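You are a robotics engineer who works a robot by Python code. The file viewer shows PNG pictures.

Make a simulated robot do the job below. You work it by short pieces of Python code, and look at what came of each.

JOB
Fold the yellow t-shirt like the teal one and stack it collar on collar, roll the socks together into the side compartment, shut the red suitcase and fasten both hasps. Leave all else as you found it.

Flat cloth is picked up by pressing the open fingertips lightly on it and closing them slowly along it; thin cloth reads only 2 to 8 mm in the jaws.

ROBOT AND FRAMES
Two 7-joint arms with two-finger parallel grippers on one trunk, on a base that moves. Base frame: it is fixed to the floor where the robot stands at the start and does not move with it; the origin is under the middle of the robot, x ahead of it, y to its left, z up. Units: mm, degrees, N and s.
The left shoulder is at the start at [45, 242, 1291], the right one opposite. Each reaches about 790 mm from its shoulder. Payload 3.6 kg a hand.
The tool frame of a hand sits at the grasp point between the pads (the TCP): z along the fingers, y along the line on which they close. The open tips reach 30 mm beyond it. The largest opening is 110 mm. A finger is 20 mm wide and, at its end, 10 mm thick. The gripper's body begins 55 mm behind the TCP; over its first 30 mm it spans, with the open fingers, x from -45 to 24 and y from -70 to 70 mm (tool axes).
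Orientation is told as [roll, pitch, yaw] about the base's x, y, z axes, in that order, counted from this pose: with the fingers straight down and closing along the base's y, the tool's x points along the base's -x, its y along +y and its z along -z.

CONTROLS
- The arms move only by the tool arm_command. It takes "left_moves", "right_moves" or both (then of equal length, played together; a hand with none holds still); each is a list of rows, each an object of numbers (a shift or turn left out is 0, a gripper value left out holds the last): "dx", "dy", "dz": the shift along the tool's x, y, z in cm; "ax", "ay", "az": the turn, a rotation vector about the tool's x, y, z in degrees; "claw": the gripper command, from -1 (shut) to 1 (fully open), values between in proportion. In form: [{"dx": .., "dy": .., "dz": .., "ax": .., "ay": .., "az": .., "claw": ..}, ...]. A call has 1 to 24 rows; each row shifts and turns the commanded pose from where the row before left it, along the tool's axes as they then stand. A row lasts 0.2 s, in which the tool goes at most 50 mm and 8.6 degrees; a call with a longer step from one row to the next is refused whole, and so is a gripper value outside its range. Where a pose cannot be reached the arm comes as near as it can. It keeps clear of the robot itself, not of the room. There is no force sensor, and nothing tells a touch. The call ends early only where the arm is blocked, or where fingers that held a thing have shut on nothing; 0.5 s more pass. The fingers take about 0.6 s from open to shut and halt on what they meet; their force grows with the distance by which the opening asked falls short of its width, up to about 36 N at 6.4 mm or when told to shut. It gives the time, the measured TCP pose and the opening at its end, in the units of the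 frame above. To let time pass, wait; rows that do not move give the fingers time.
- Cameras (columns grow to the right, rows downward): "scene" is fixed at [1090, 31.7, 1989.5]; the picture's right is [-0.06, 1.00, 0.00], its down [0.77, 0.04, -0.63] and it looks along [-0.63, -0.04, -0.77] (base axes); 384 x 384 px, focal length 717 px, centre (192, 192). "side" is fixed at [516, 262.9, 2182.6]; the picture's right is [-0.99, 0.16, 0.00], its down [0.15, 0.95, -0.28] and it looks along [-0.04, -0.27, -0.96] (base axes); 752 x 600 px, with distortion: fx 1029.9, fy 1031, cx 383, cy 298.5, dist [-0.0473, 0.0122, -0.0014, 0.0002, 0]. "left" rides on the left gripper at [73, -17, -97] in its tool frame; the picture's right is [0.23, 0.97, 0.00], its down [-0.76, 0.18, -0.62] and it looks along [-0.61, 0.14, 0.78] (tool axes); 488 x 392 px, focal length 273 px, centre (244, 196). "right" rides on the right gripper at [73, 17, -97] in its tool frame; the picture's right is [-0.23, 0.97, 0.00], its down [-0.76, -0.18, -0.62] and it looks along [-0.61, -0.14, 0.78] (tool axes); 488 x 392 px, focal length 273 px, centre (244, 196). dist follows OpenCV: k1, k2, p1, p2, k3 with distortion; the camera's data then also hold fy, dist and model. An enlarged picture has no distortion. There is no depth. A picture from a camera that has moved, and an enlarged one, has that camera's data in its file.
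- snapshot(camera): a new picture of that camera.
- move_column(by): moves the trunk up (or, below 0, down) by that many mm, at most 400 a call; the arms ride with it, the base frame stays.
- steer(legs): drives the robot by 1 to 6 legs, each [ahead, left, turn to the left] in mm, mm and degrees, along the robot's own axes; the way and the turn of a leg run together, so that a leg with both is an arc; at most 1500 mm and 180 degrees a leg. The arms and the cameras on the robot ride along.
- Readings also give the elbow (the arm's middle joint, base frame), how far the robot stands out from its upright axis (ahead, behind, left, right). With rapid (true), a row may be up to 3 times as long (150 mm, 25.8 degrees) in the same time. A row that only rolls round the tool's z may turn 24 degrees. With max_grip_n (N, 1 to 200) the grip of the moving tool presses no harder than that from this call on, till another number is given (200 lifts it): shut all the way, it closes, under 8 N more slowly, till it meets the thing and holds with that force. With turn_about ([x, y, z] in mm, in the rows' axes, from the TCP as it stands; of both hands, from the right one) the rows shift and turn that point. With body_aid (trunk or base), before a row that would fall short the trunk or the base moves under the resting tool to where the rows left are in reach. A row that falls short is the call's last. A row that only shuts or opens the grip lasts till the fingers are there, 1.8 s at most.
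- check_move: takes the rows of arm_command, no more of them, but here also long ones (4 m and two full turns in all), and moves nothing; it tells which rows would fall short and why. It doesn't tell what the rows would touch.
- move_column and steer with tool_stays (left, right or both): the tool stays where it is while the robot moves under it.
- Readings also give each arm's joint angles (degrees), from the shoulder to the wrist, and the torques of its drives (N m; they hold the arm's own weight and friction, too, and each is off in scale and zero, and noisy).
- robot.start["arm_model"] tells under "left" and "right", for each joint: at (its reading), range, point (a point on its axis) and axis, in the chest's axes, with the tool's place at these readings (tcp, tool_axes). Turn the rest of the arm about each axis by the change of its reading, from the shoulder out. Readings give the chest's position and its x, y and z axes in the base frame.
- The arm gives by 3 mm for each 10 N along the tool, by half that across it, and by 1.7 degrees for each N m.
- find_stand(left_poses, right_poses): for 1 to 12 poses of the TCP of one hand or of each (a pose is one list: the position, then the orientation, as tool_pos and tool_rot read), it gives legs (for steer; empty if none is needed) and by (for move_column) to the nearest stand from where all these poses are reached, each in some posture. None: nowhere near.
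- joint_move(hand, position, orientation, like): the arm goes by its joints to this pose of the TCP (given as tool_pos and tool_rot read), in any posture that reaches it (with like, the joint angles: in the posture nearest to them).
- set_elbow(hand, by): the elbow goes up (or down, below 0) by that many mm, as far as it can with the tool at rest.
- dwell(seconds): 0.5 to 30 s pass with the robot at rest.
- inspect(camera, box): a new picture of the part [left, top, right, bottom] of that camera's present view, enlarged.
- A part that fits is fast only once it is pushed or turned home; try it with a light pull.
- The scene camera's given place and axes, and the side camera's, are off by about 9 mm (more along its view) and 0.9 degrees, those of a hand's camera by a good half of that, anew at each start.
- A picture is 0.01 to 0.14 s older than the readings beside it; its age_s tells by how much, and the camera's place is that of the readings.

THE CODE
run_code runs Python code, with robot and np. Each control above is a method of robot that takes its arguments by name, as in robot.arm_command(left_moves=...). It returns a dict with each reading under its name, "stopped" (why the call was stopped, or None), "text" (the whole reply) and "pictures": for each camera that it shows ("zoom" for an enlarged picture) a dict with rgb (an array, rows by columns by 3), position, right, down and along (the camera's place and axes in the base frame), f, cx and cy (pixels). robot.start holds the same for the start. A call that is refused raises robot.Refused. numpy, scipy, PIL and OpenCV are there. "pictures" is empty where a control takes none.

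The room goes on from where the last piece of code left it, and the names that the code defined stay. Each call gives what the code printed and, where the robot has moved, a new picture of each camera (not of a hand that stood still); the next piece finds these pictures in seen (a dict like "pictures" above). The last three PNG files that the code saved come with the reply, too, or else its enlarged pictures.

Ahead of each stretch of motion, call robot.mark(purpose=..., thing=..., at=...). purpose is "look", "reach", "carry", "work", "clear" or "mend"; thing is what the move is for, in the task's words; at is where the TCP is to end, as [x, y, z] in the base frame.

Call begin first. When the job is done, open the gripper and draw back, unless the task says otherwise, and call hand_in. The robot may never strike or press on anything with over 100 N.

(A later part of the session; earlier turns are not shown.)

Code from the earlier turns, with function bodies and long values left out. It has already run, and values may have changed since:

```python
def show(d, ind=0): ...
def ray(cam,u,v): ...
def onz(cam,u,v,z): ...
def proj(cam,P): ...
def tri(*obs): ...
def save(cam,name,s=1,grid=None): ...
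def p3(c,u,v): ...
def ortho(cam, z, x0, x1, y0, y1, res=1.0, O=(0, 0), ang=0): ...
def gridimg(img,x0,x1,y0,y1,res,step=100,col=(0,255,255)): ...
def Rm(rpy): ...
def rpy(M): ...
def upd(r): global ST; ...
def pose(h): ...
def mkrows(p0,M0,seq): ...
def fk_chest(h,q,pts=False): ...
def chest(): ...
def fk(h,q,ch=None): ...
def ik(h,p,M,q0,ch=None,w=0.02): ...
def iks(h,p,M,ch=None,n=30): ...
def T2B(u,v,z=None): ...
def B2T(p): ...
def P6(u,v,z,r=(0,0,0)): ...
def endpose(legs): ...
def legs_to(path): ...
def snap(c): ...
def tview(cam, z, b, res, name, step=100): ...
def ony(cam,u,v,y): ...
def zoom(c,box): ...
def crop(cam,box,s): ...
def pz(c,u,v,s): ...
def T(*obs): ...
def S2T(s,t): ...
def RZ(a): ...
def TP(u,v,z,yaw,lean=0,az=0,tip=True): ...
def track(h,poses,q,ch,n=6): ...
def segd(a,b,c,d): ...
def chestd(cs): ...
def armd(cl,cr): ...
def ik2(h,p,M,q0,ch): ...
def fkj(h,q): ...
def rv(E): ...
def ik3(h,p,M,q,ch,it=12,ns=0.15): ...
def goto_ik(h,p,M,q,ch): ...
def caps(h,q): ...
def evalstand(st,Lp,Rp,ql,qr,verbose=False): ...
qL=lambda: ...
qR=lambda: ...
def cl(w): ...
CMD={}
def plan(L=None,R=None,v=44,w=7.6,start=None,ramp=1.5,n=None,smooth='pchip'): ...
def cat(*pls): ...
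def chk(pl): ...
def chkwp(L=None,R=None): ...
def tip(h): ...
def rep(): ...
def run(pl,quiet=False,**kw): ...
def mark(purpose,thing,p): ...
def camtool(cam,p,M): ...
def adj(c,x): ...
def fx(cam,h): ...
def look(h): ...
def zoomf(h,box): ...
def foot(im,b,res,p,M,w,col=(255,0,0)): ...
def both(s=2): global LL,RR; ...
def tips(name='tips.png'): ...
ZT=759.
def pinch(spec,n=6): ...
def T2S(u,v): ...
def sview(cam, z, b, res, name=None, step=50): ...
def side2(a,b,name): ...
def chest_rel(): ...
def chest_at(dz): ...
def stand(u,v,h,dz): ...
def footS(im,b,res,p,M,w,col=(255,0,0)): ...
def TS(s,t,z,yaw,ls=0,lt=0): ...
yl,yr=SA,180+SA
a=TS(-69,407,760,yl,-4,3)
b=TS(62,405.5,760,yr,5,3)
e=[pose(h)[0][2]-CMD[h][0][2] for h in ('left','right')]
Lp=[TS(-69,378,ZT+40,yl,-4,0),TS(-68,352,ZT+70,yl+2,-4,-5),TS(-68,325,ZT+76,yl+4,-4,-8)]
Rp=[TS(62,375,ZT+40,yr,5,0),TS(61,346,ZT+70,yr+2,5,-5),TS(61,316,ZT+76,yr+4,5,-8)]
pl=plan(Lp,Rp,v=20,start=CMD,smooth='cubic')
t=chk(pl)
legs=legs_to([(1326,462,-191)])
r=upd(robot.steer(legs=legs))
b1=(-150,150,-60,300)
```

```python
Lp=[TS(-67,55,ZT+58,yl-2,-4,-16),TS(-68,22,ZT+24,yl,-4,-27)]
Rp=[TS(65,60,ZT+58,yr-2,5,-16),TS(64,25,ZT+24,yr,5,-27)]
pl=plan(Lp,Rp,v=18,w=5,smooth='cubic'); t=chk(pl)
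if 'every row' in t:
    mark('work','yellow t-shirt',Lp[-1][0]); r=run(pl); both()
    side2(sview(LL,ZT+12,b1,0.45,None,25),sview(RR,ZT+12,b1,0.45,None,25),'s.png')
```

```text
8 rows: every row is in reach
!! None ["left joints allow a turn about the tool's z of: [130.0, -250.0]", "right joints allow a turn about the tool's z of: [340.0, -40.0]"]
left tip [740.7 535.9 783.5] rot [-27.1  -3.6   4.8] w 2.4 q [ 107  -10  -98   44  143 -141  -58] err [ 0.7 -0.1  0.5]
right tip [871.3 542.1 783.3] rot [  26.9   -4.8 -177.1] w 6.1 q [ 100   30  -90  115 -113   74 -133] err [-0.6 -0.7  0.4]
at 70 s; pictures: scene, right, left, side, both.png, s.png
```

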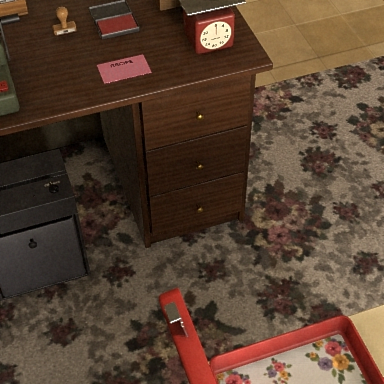

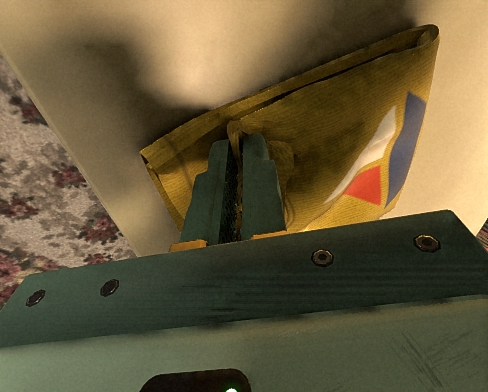

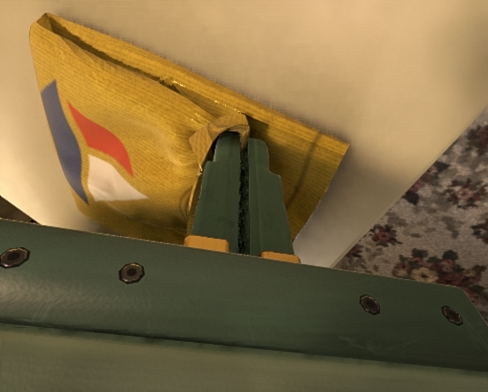

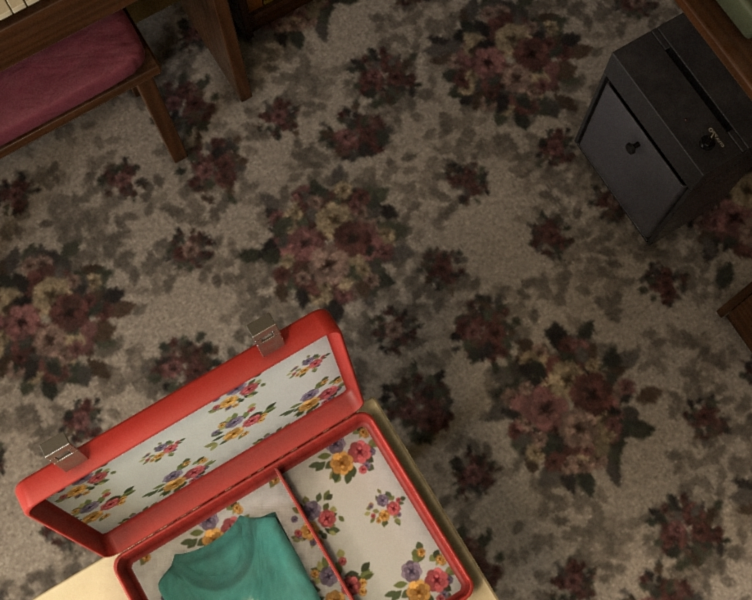

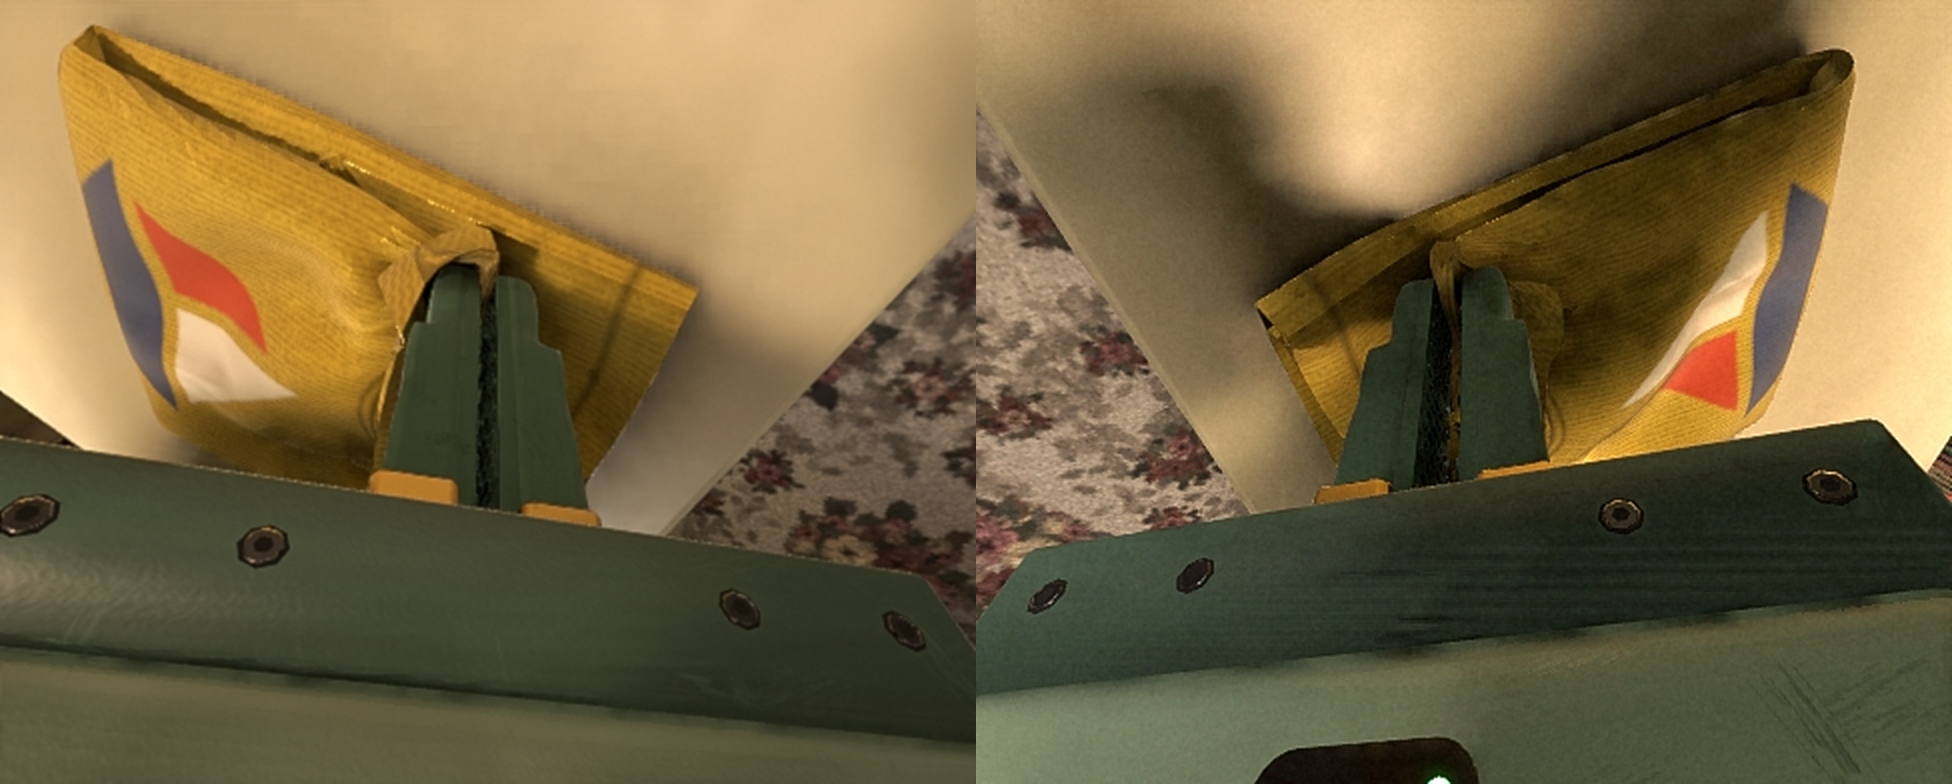

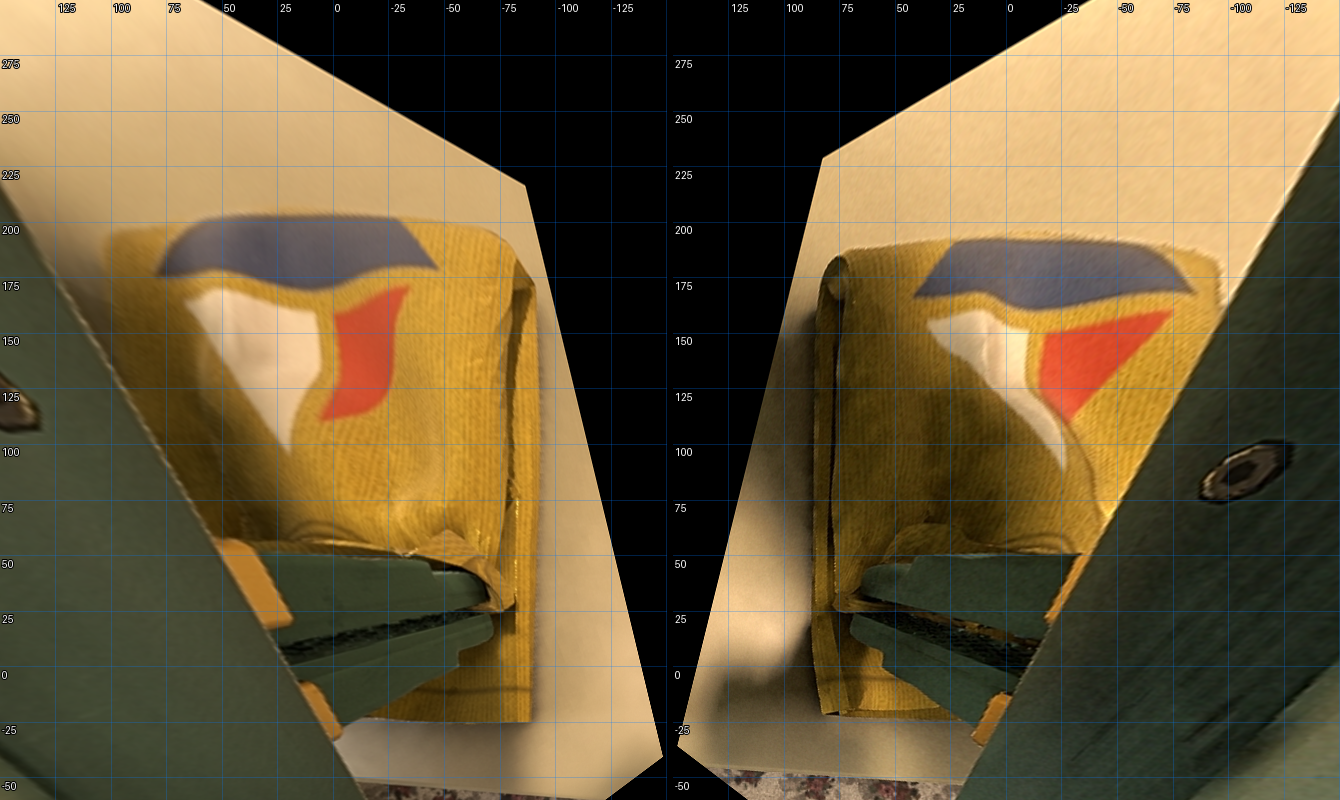

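```python
Lp=[(*TS(-68,13,ZT+20,yl,-4,-20),17),(*TS(-68,-8,ZT+16,yl,-4,-8),18),(*TS(-68,-28,ZT+17,yl,-4,-2),18),(*TS(-74,-34,ZT+45,yl+8,-6,0),24),(*TS(-85,-10,ZT+110,yl+50,-10,0),40)]
Rp=[(*TS(64,16,ZT+20,yr,5,-20),20),(*TS(64,-6,ZT+16,yr,5,-8),20),(*TS(64,-28,ZT+17,yr,5,-2),20),(*TS(74,-34,ZT+45,yr-8,7,0),26),(*TS(100,-10,ZT+110,yr-50,14,0),40)]
pl=plan(Lp,Rp,v=[8,14,14,25,40],w=7,start=CMD); t=chk(pl)
if 'every row' in t:
    mark('clear','yellow t-shirt',Lp[-1][0]); r=run(pl); both()
    b1=(-150,150,-80,260); side2(sview(LL,ZT+14,b1,0.45,None,25),sview(RR,ZT+14,b1,0.45,None,25),'s.png')
```

```text
13 rows: every row is in reach
!! None ["left joints allow a turn about the tool's z of: [180.0, -210.0]", "right joints allow a turn about the tool's z of: [270.0, -110.0]"]
left tip [721.1 566.  869.2] rot [-7.8 -6.5 54.5] w 39.8 q [ 115    2  -89   51  146 -123  -22] err [ 0.4 -1.   0.2]
right tip [905.3 579.1 869.4] rot [ 10.8  -9.1 133. ] w 39.1 q [ 120   22  -88  126 -127  107  -75] err [ 0.1 -0.9  0.4]
at 76 s; pictures: scene, right, left, side, both.png, s.png
```

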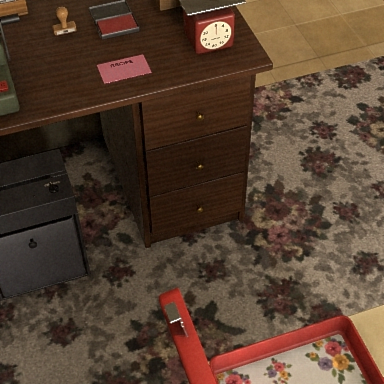

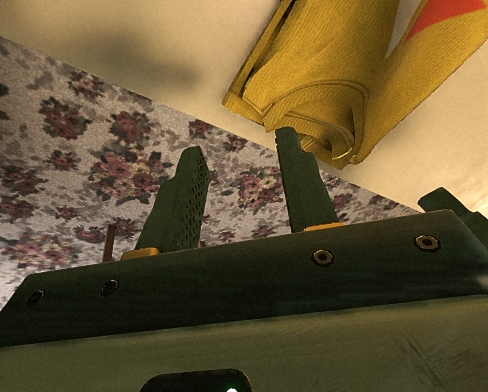

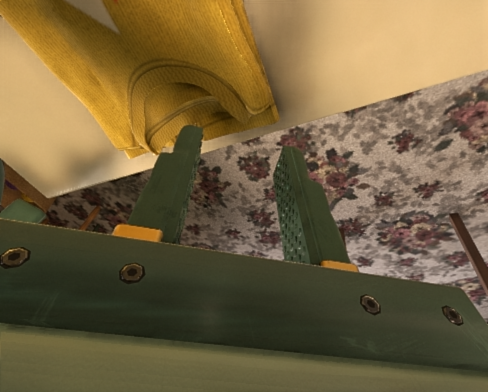

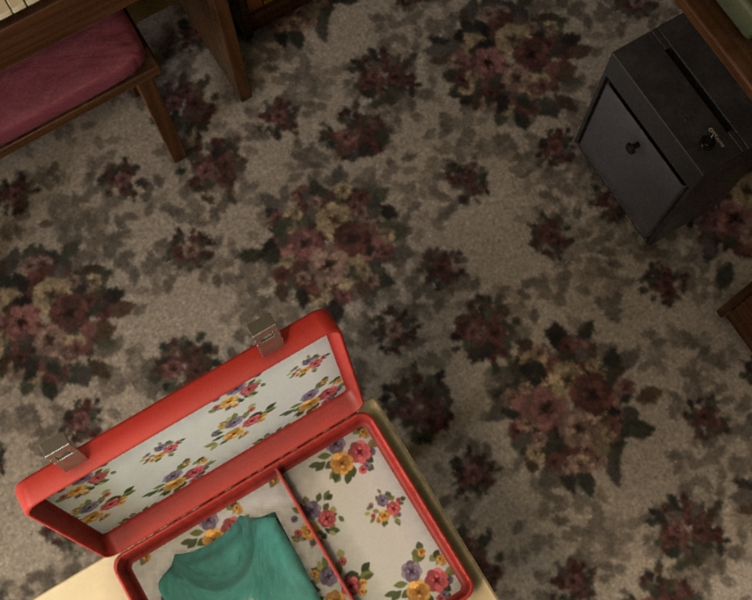

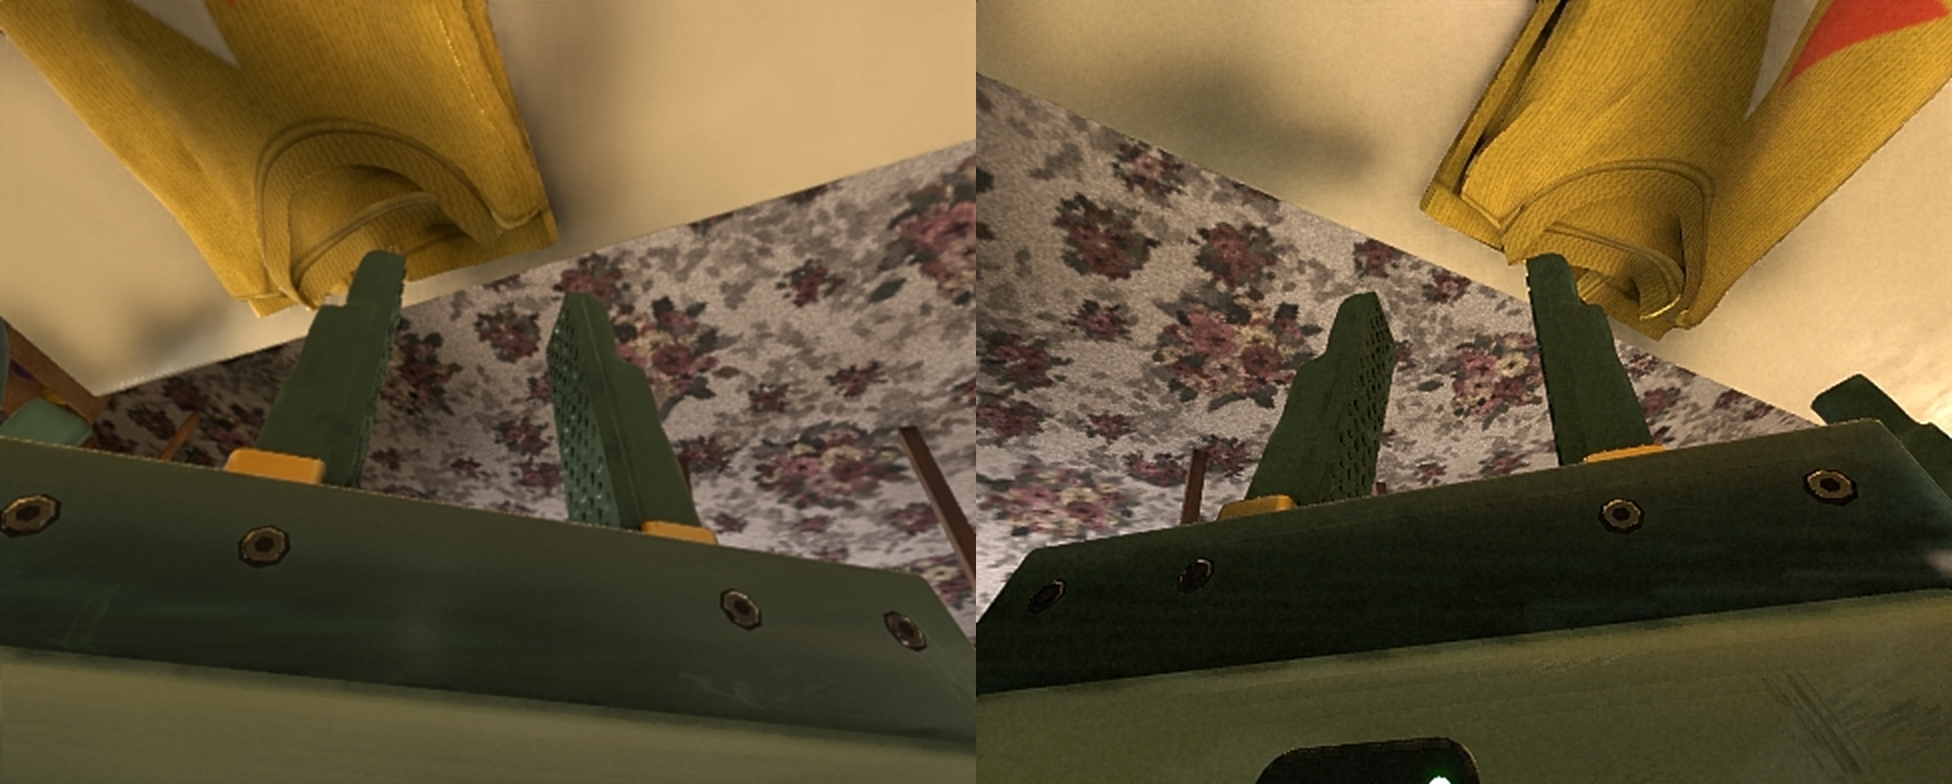

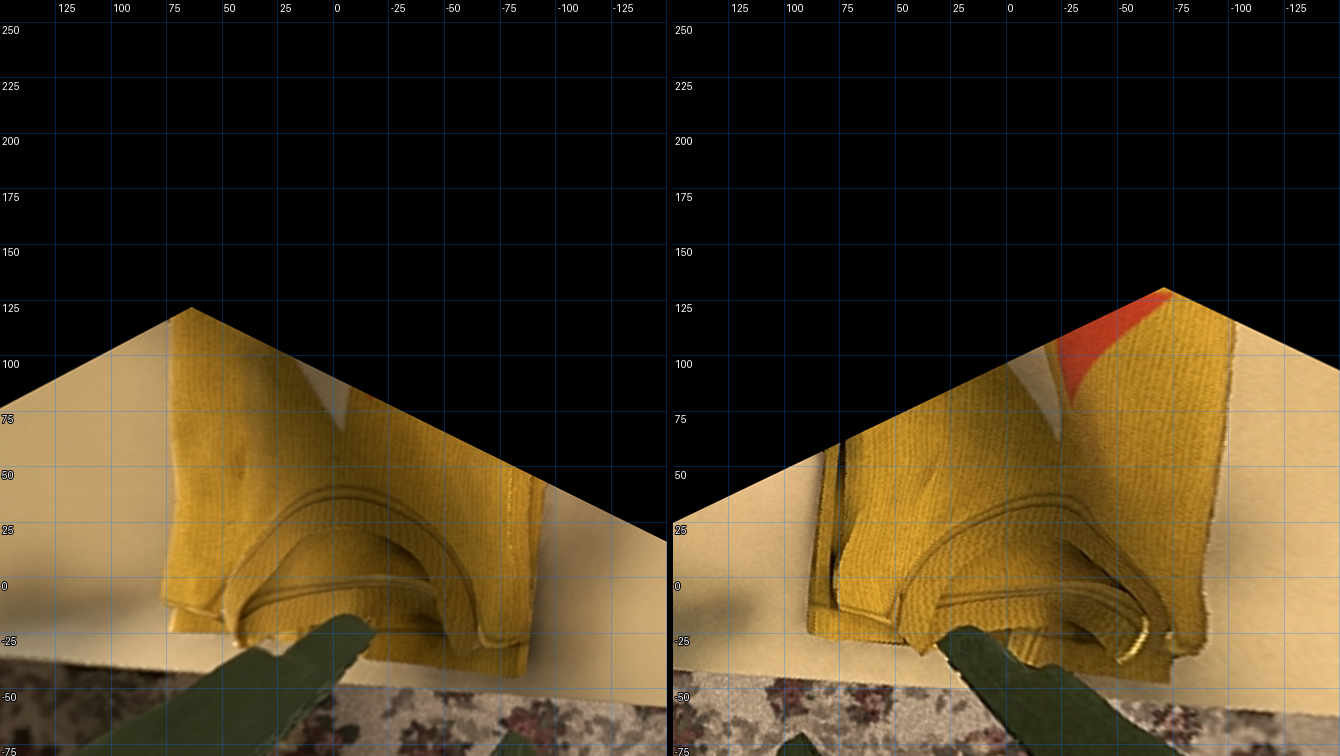

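```python
SH0=S2T(1.5,-35); SA=-2.0; print(SH0)
yg=90+SA
def GP(side,s_in,t,z_in,w,ln,lt=0):
    """side=-1 left hand, +1 right hand; the inner finger's tip corner at (s_in,t,z_in)"""
    return TS(s_in+side*w/2*np.cos(np.radians(ln)),t,z_in-w/2*np.sin(np.radians(ln)),yg,side*ln,lt)
sL,sR=-49,49
Lp=[(*GP(-1,sL,36,805,40,10),40)]; Rp=[(*GP(1,sR,36,805,40,10),40)]
chkwp(Lp+[GP(-1,sL,36,765,40,10),GP(-1,sL,36,765,16,21),GP(-1,sL,80,880,16,20,15)],Rp+[GP(1,sR,36,765,40,10),GP(1,sR,36,765,16,21),GP(1,sR,80,880,16,20,15)])
pl=plan(Lp,Rp); t=chk(pl)
```

```text
[805.6 598. ]
every row is in reach
8 rows: every row is in reach
at 76 s; pictures: scene, side
```

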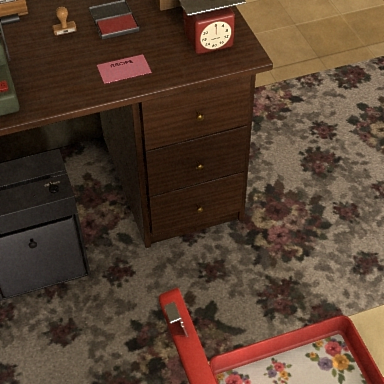

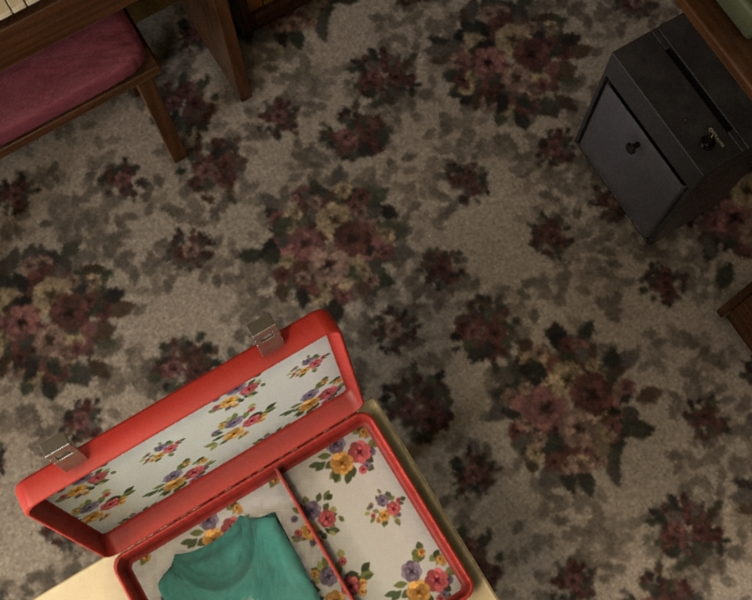

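```python
mark('reach','yellow t-shirt',Lp[-1][0]); r=run(pl); both()
b1=(-130,130,-30,150)
side2(footS(sview(LL,ZT+6,b1,0.35,None,20),b1,0.35,*pose('left'),40),footS(sview(RR,ZT+6,b1,0.35,None,20),b1,0.35,*pose('right'),40),'s.png')
```

```text
!! None ["left joints allow a turn about the tool's z of: [210.0, -180.0]", "right joints allow a turn about the tool's z of: [230.0, -150.0]"]
left tip [735.7 565.  801.8] rot [-9.8  0.2 88.1] w 39.8 q [ 113    4  -99   59  142 -108    7] err [-0.1  0.7  0.3]
right tip [873.2 559.7 801.1] rot [10.   0.1 87.9] w 39.1 q [ 107   17  -90  115 -137  110  -36] err [ 0.2  0.2 -0.5]
at 78 s; pictures: scene, right, left, side, both.png, s.png
```

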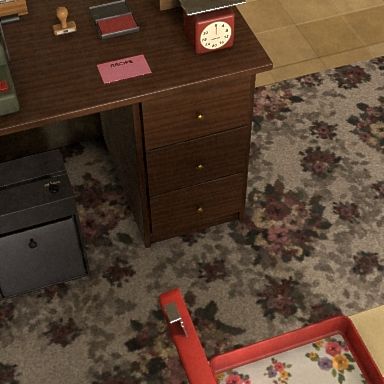

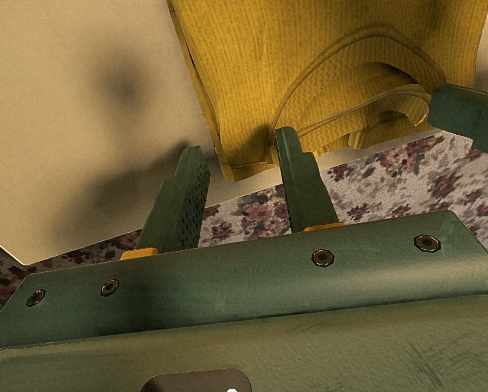

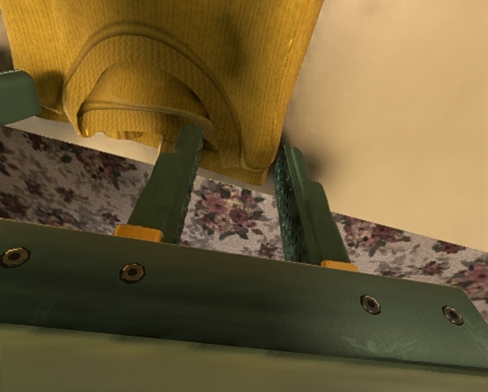

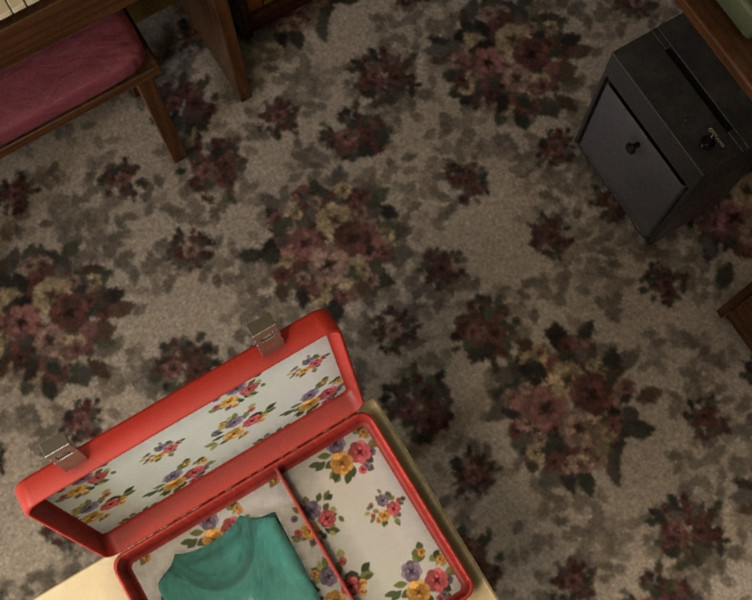

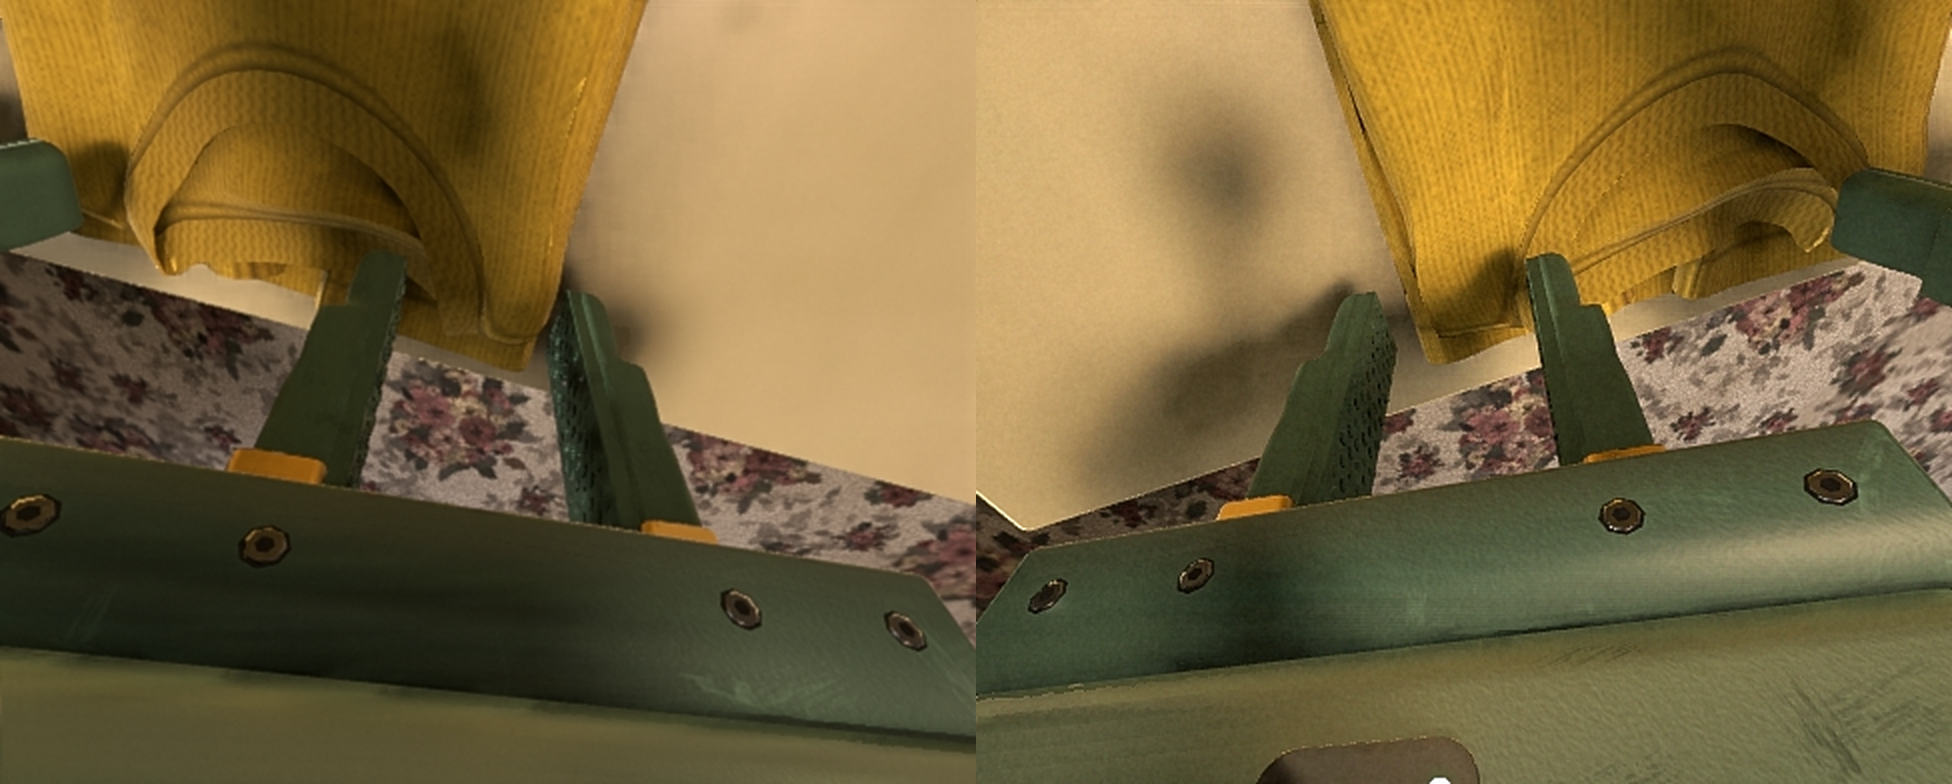

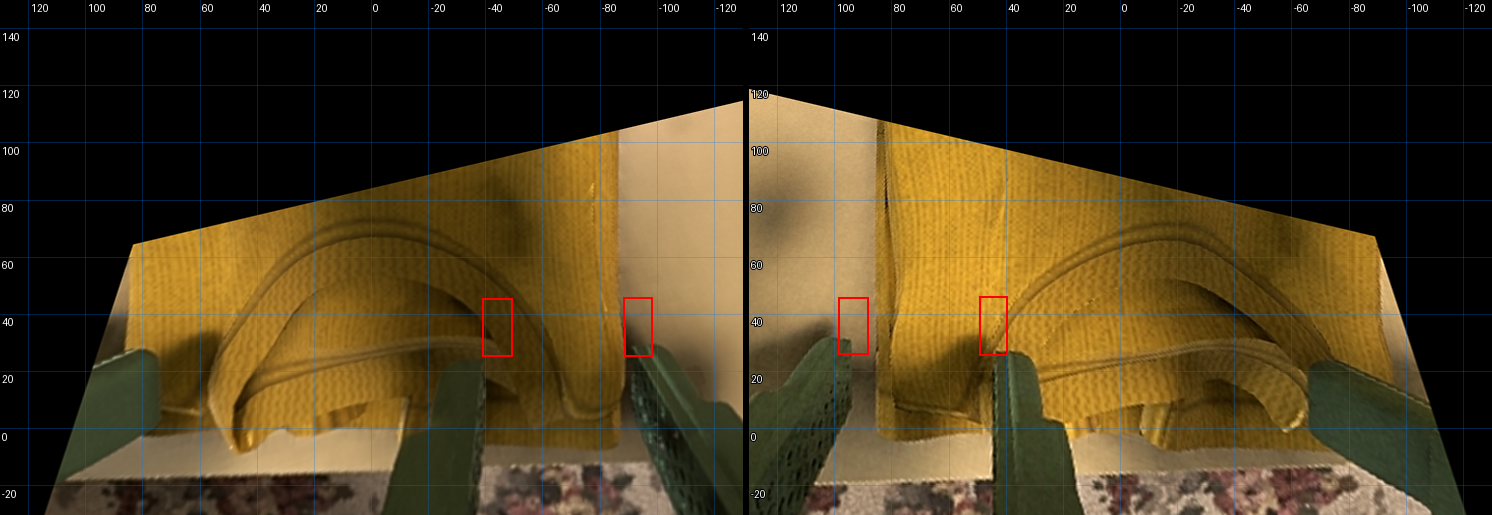

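```python
sL,sR=-52,49.5; tg=38
pl=plan([GP(-1,sL,tg,780,40,10),GP(-1,sL,tg,764.5,40,10)],[GP(1,sR,tg,780,40,10),GP(1,sR,tg,764.5,40,10)],v=[20,8])
mark('reach','yellow t-shirt',pl['end']['left'][0]); r=run(pl); tips('t1.png')
```

```text
!! None ["left joints allow a turn about the tool's z of: [200.0, -180.0]", "right joints allow a turn about the tool's z of: [220.0, -160.0]"]
left tip [732.6 562.1 764.4] rot [-9.8 -0.2 88. ] w 40.0 q [ 108    4  -99   57  136 -104    4] err [ 0.3 -0.5  3.4]
right tip [873.5 557.7 763.5] rot [10.2  0.2 88.1] w 38.8 q [ 102   16  -92  114 -142  107  -35] err [0.1 0.2 2.4]
at 79 s; pictures: scene, right, left, side, t1.png
```

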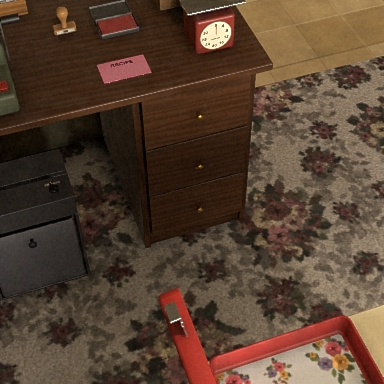

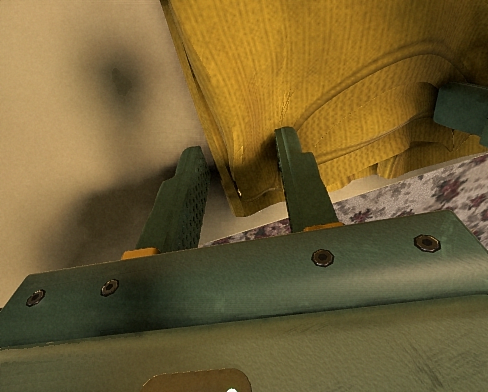

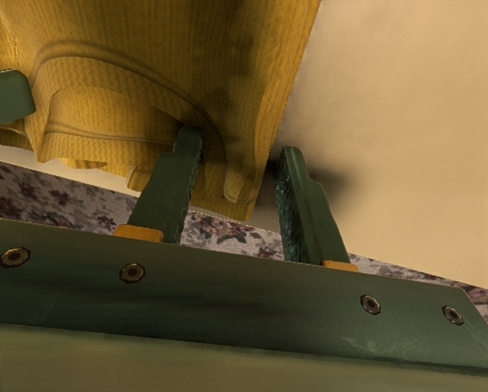

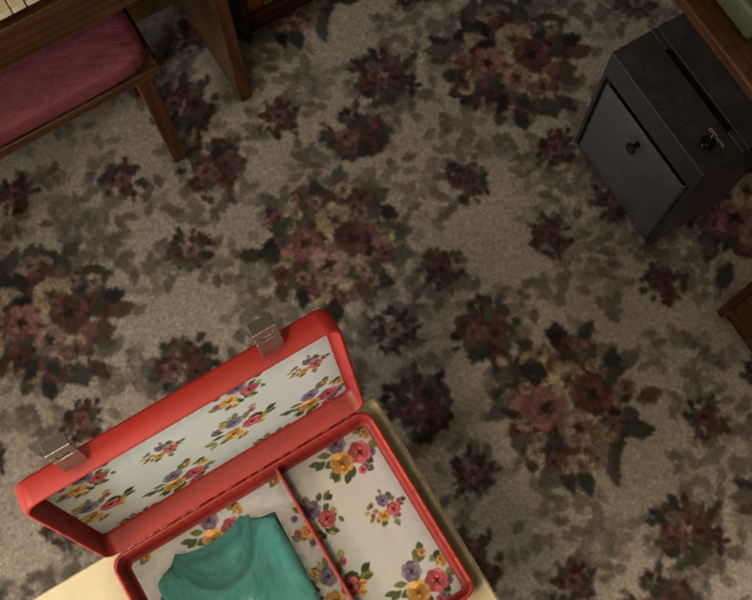

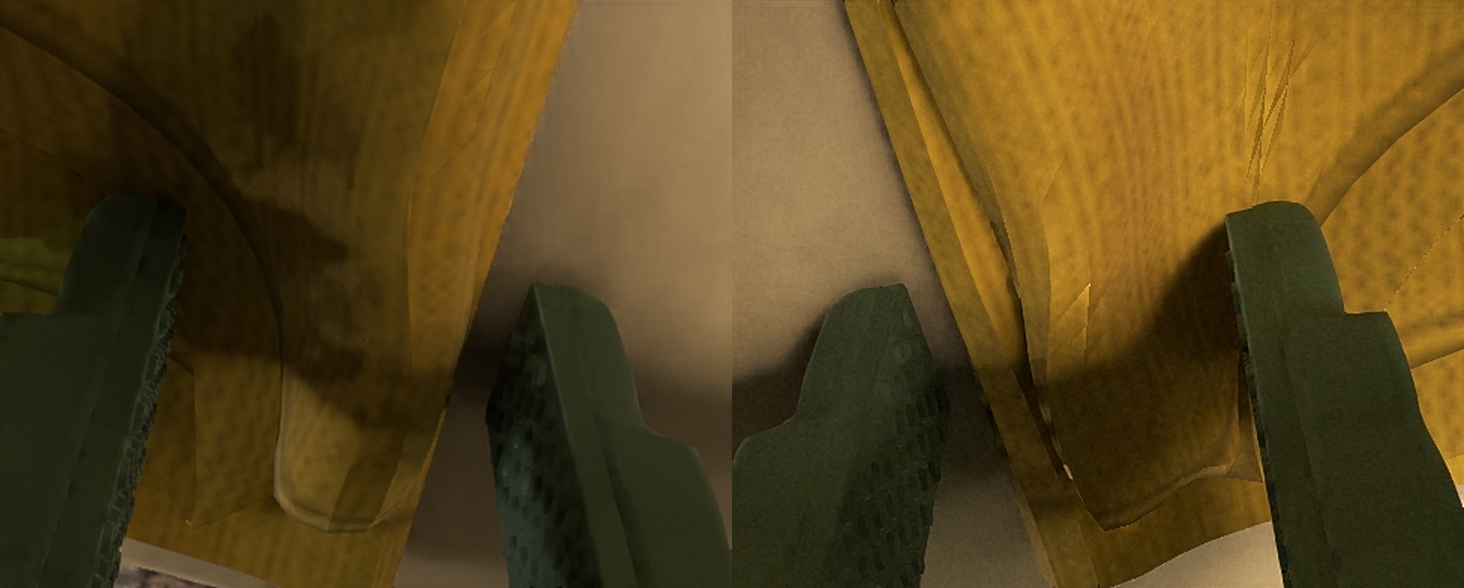

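```python
ws=[40,35,30,25,20,15,10,5,0,0]; lns=[12.5,14.5,16.5,19,21,22,22,22,22,22]
rows={};end={}
for h,side,s_in in (('left',-1,sL),('right',1,sR)):
    seq=[(*GP(side,s_in,tg,764.7,max(w,14),ln),cl(w)) for w,ln in zip(ws,lns)]
    rows[h]=mkrows(*CMD[h],seq); end[h]=seq[-1][:2]
pl=dict(rows=rows,end=end,claw={'left':-1.,'right':-1.},n=len(ws)); t=chk(pl)
if 'every row' in t:
    mark('work','yellow t-shirt',end['left'][0]); r=run(pl); tips()
```

```text
10 rows: every row is in reach
!! None ["left joints allow a turn about the tool's z of: [200.0, -180.0]", "right joints allow a turn about the tool's z of: [210.0, -200.0]"]
left tip [746.1 561.8 765.4] rot [-22.   -0.1  87.6] w 6.5 q [ 104   -2  -93   41  148 -122    4] err [ 0.4 -0.1  3.3]
right tip [860.4 557.8 764.8] rot [22.2  0.2 88.4] w 7.0 q [ 107   16 -100  120 -150  102  -24] err [ 0.4 -0.   2.7]
at 87 s; pictures: scene, right, left, side, tips.png
```

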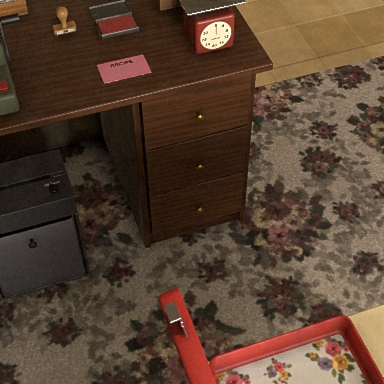

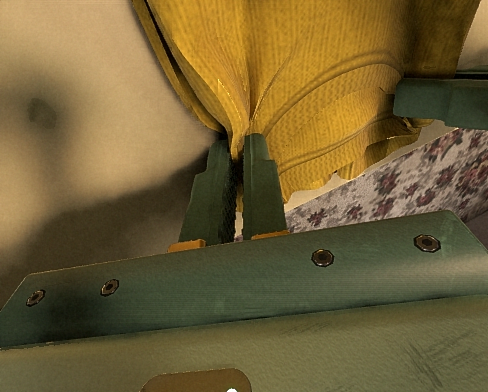

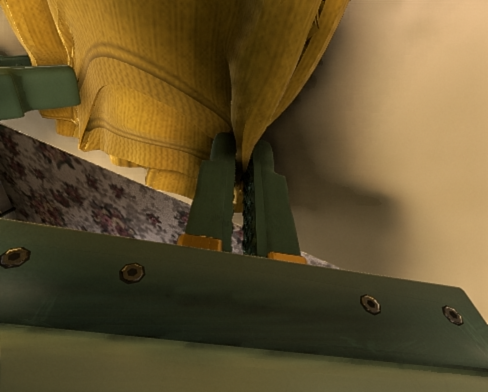

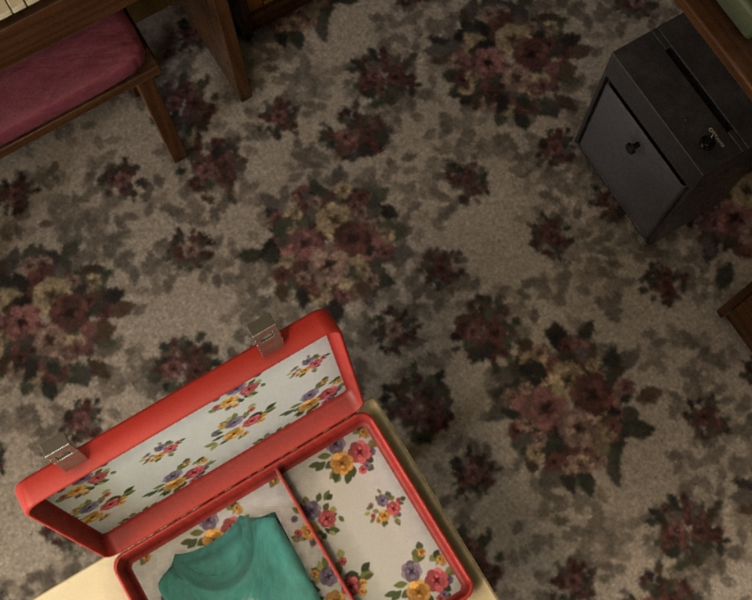

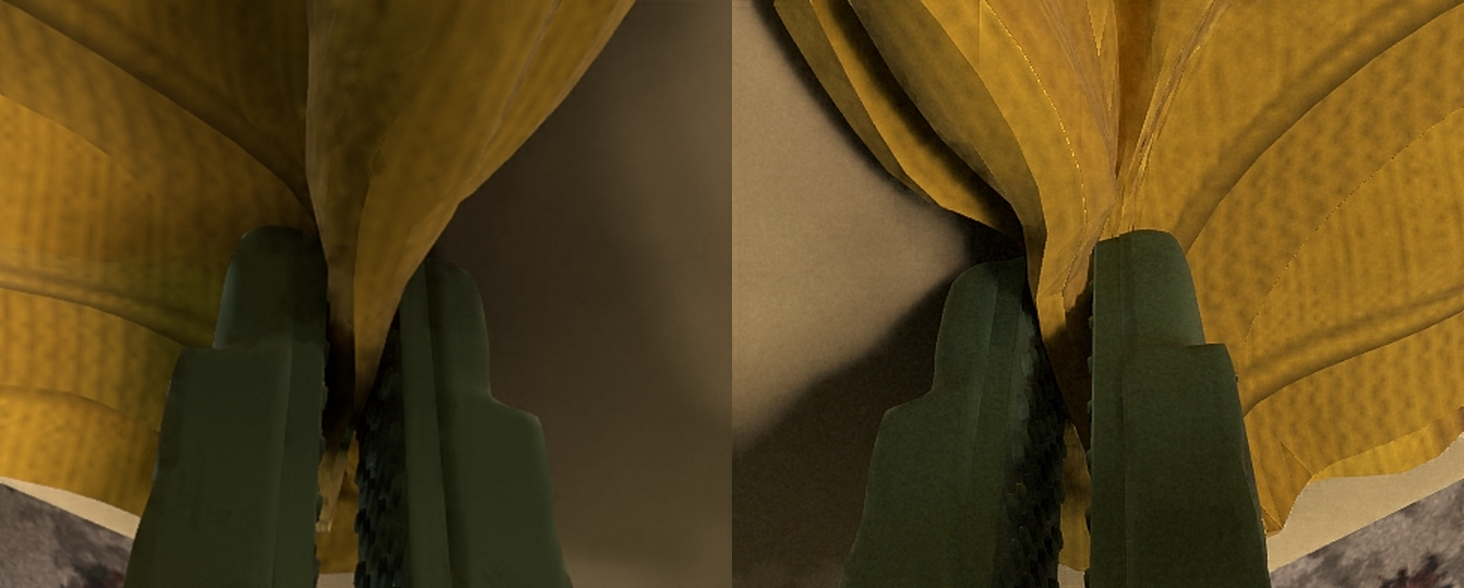

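```python
rep()
def HP(side,t,z,lt=0,ln=22,half=57.5,s0=-1.2): return TS(s0+side*half,t,z,yg,side*ln,lt)
Lp=[HP(-1,39,780,1),HP(-1,46,812,6)]; Rp=[HP(1,39,780,1),HP(1,46,812,6)]
pl=plan(Lp,Rp,v=16,start=CMD); t=chk(pl)
if 'every row' in t:
    mark('carry','yellow t-shirt',Lp[-1][0]); r=run(pl); both()
```

```text
left tip [746.1 561.8 765.4] rot [-22.   -0.1  87.6] w 6.5 q [ 104   -2  -93   41  148 -122    4] err [ 0.4 -0.1  3.3]
right tip [860.4 557.8 764.8] rot [22.2  0.2 88.4] w 7.0 q [ 107   16 -100  120 -150  102  -24] err [ 0.4 -0.   2.7]
5 rows: every row is in reach
!! None ["left joints allow a turn about the tool's z of: [210.0, -170.0]", "right joints allow a turn about the tool's z of: [210.0, -170.0]"]
left tip [745.3 553.4 812.4] rot [-22.   -6.1  88.9] w 5.3 q [ 106    6  -85   52  149 -122    9] err [ 0.3 -0.7  0.4]
right tip [859.9 550.2 813.2] rot [22.  -5.7 87.4] w 6.3 q [ 115   10  -98  117 -144  110  -27] err [-0.4  0.2  1.2]
at 90 s; pictures: scene, right, left, side, both.png
```

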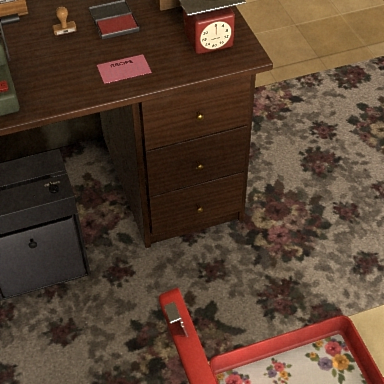

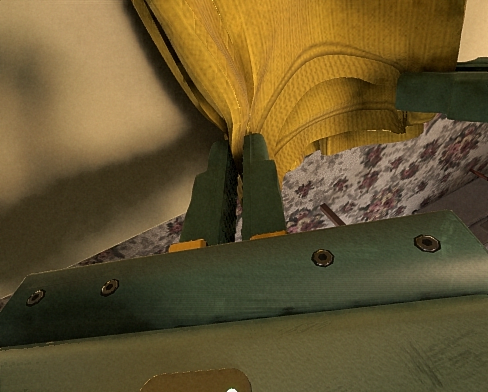

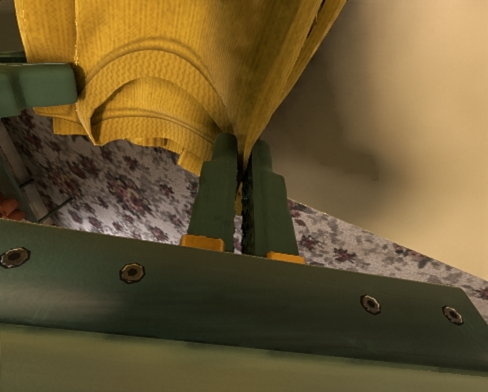

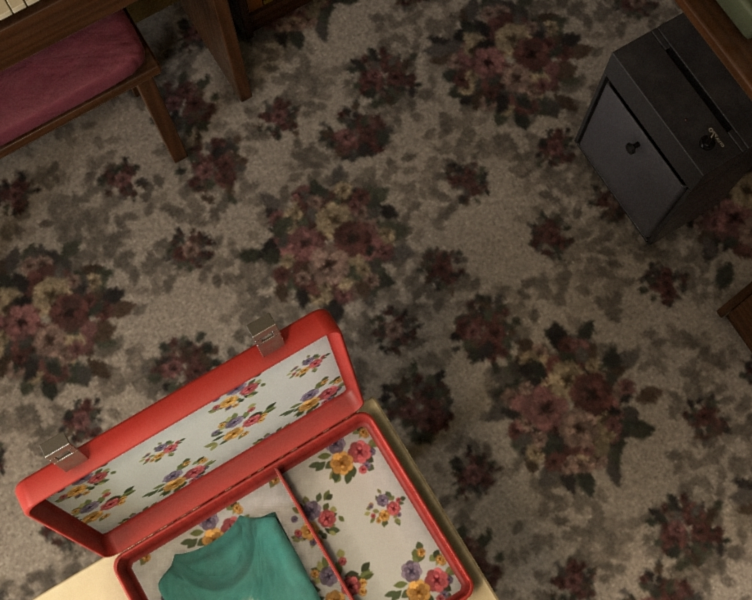

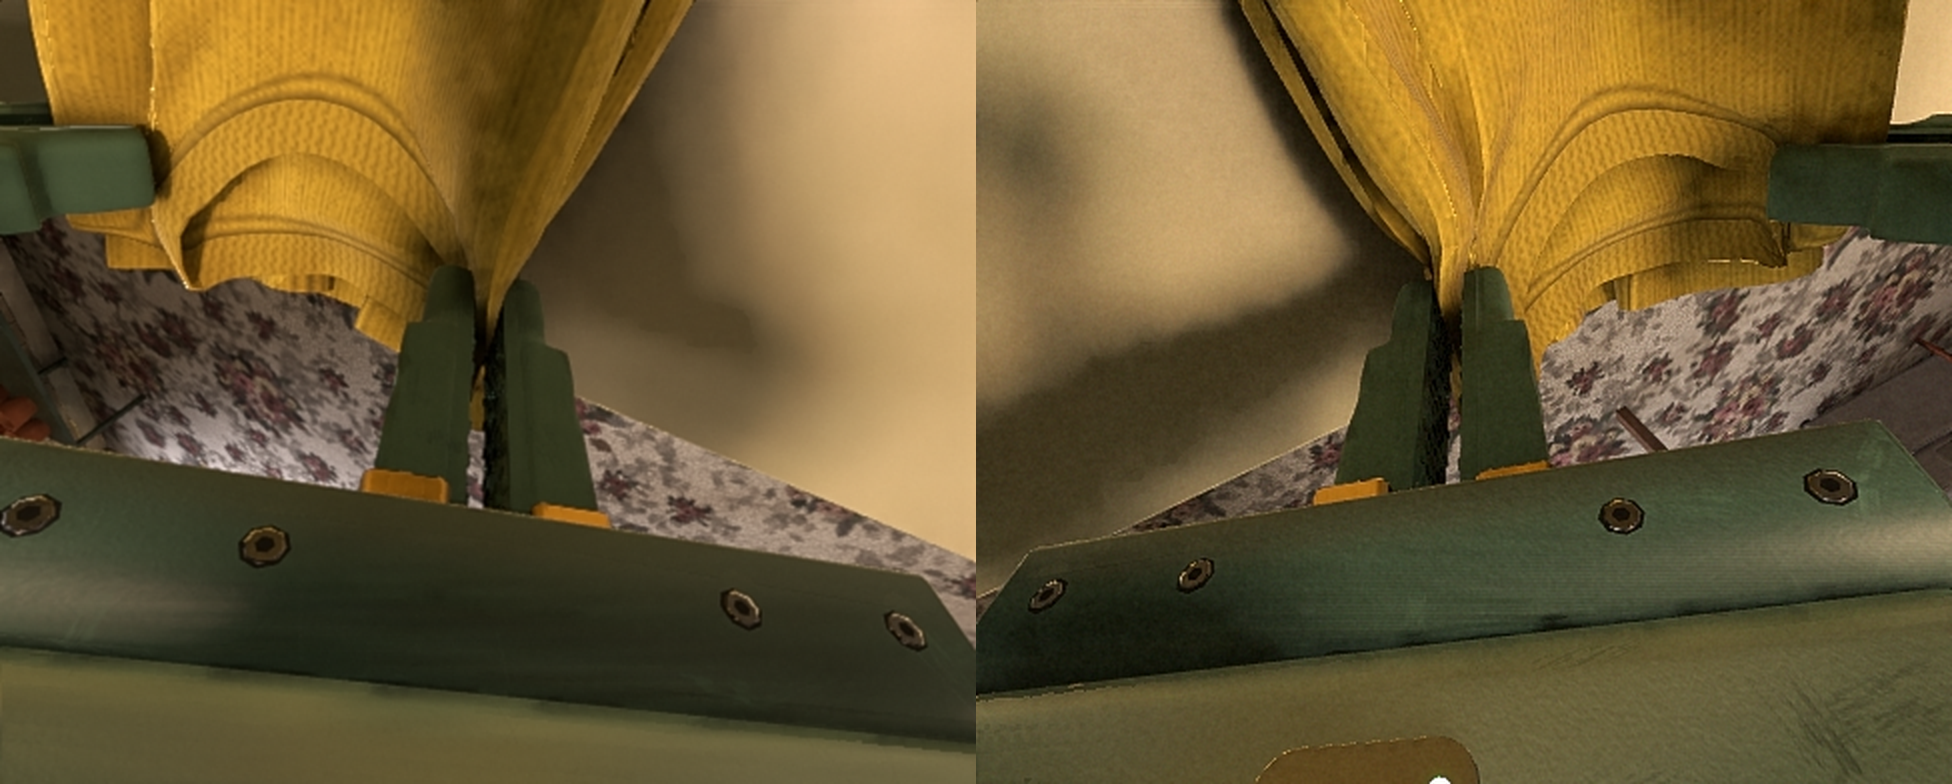

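```python
def PP(side,u,v,z,sa,lt=0,ln=22,half=57.5):
    c,s=np.cos(np.radians(sa)),np.sin(np.radians(sa)); ls=side*ln
    return TP(u+side*half*c,v+side*half*s,z,90+sa,np.hypot(ls,lt),sa+np.degrees(np.arctan2(-lt,ls)))
print(B2T(PP(-1,*S2T(-1.2,46),812,-2,6)[0]),B2T(CMD['left'][0]))
way=[(*S2T(-1,75),880,-2,15),(*S2T(0,100),955,2,25),(825,510,985,35,30),(840,555,985,79,32)]
Lp=[PP(-1,*w) for w in way]; Rp=[PP(1,*w) for w in way]
pl=plan(Lp,Rp,v=26,w=6,start=CMD,smooth='cubic'); t=chk(pl)
_st=stand; stand=lambda *a: chest(); print(evalstand((),Lp,Rp,qL(),qR(),True)); stand=_st
```

```text
[734.  551.4 839.7] [734.  551.4 839.7]
21 rows: every row is in reach
[ 106.   16.  -74.   64.  153. -126.   15.] 0.0 [ 127.   -1.  -96.  106. -134.  119.  -34.] 0.0 chest 69 arms 38
[ 107.   25.  -64.   72.  157. -126.   22.] 0.0 [ 140.  -10.  -95.   95. -128.  128.  -49.] 0.0 chest 84 arms 37
[ 104.   42.  -58.  105.  135. -100.   52.] 0.0 [ 142.    7.  -90.  118. -131.  118.  -67.] 0.0 chest 56 arms 35
[120.  40. -73. 132. 110. -98. 124.] 0.0 [ 131.   40.  -84.  131. -124.   88. -109.] 0.0 chest 83 arms 35
err 0 0 margin 7 13 chest 56 arms 35
at 90 s; pictures: scene, side
```

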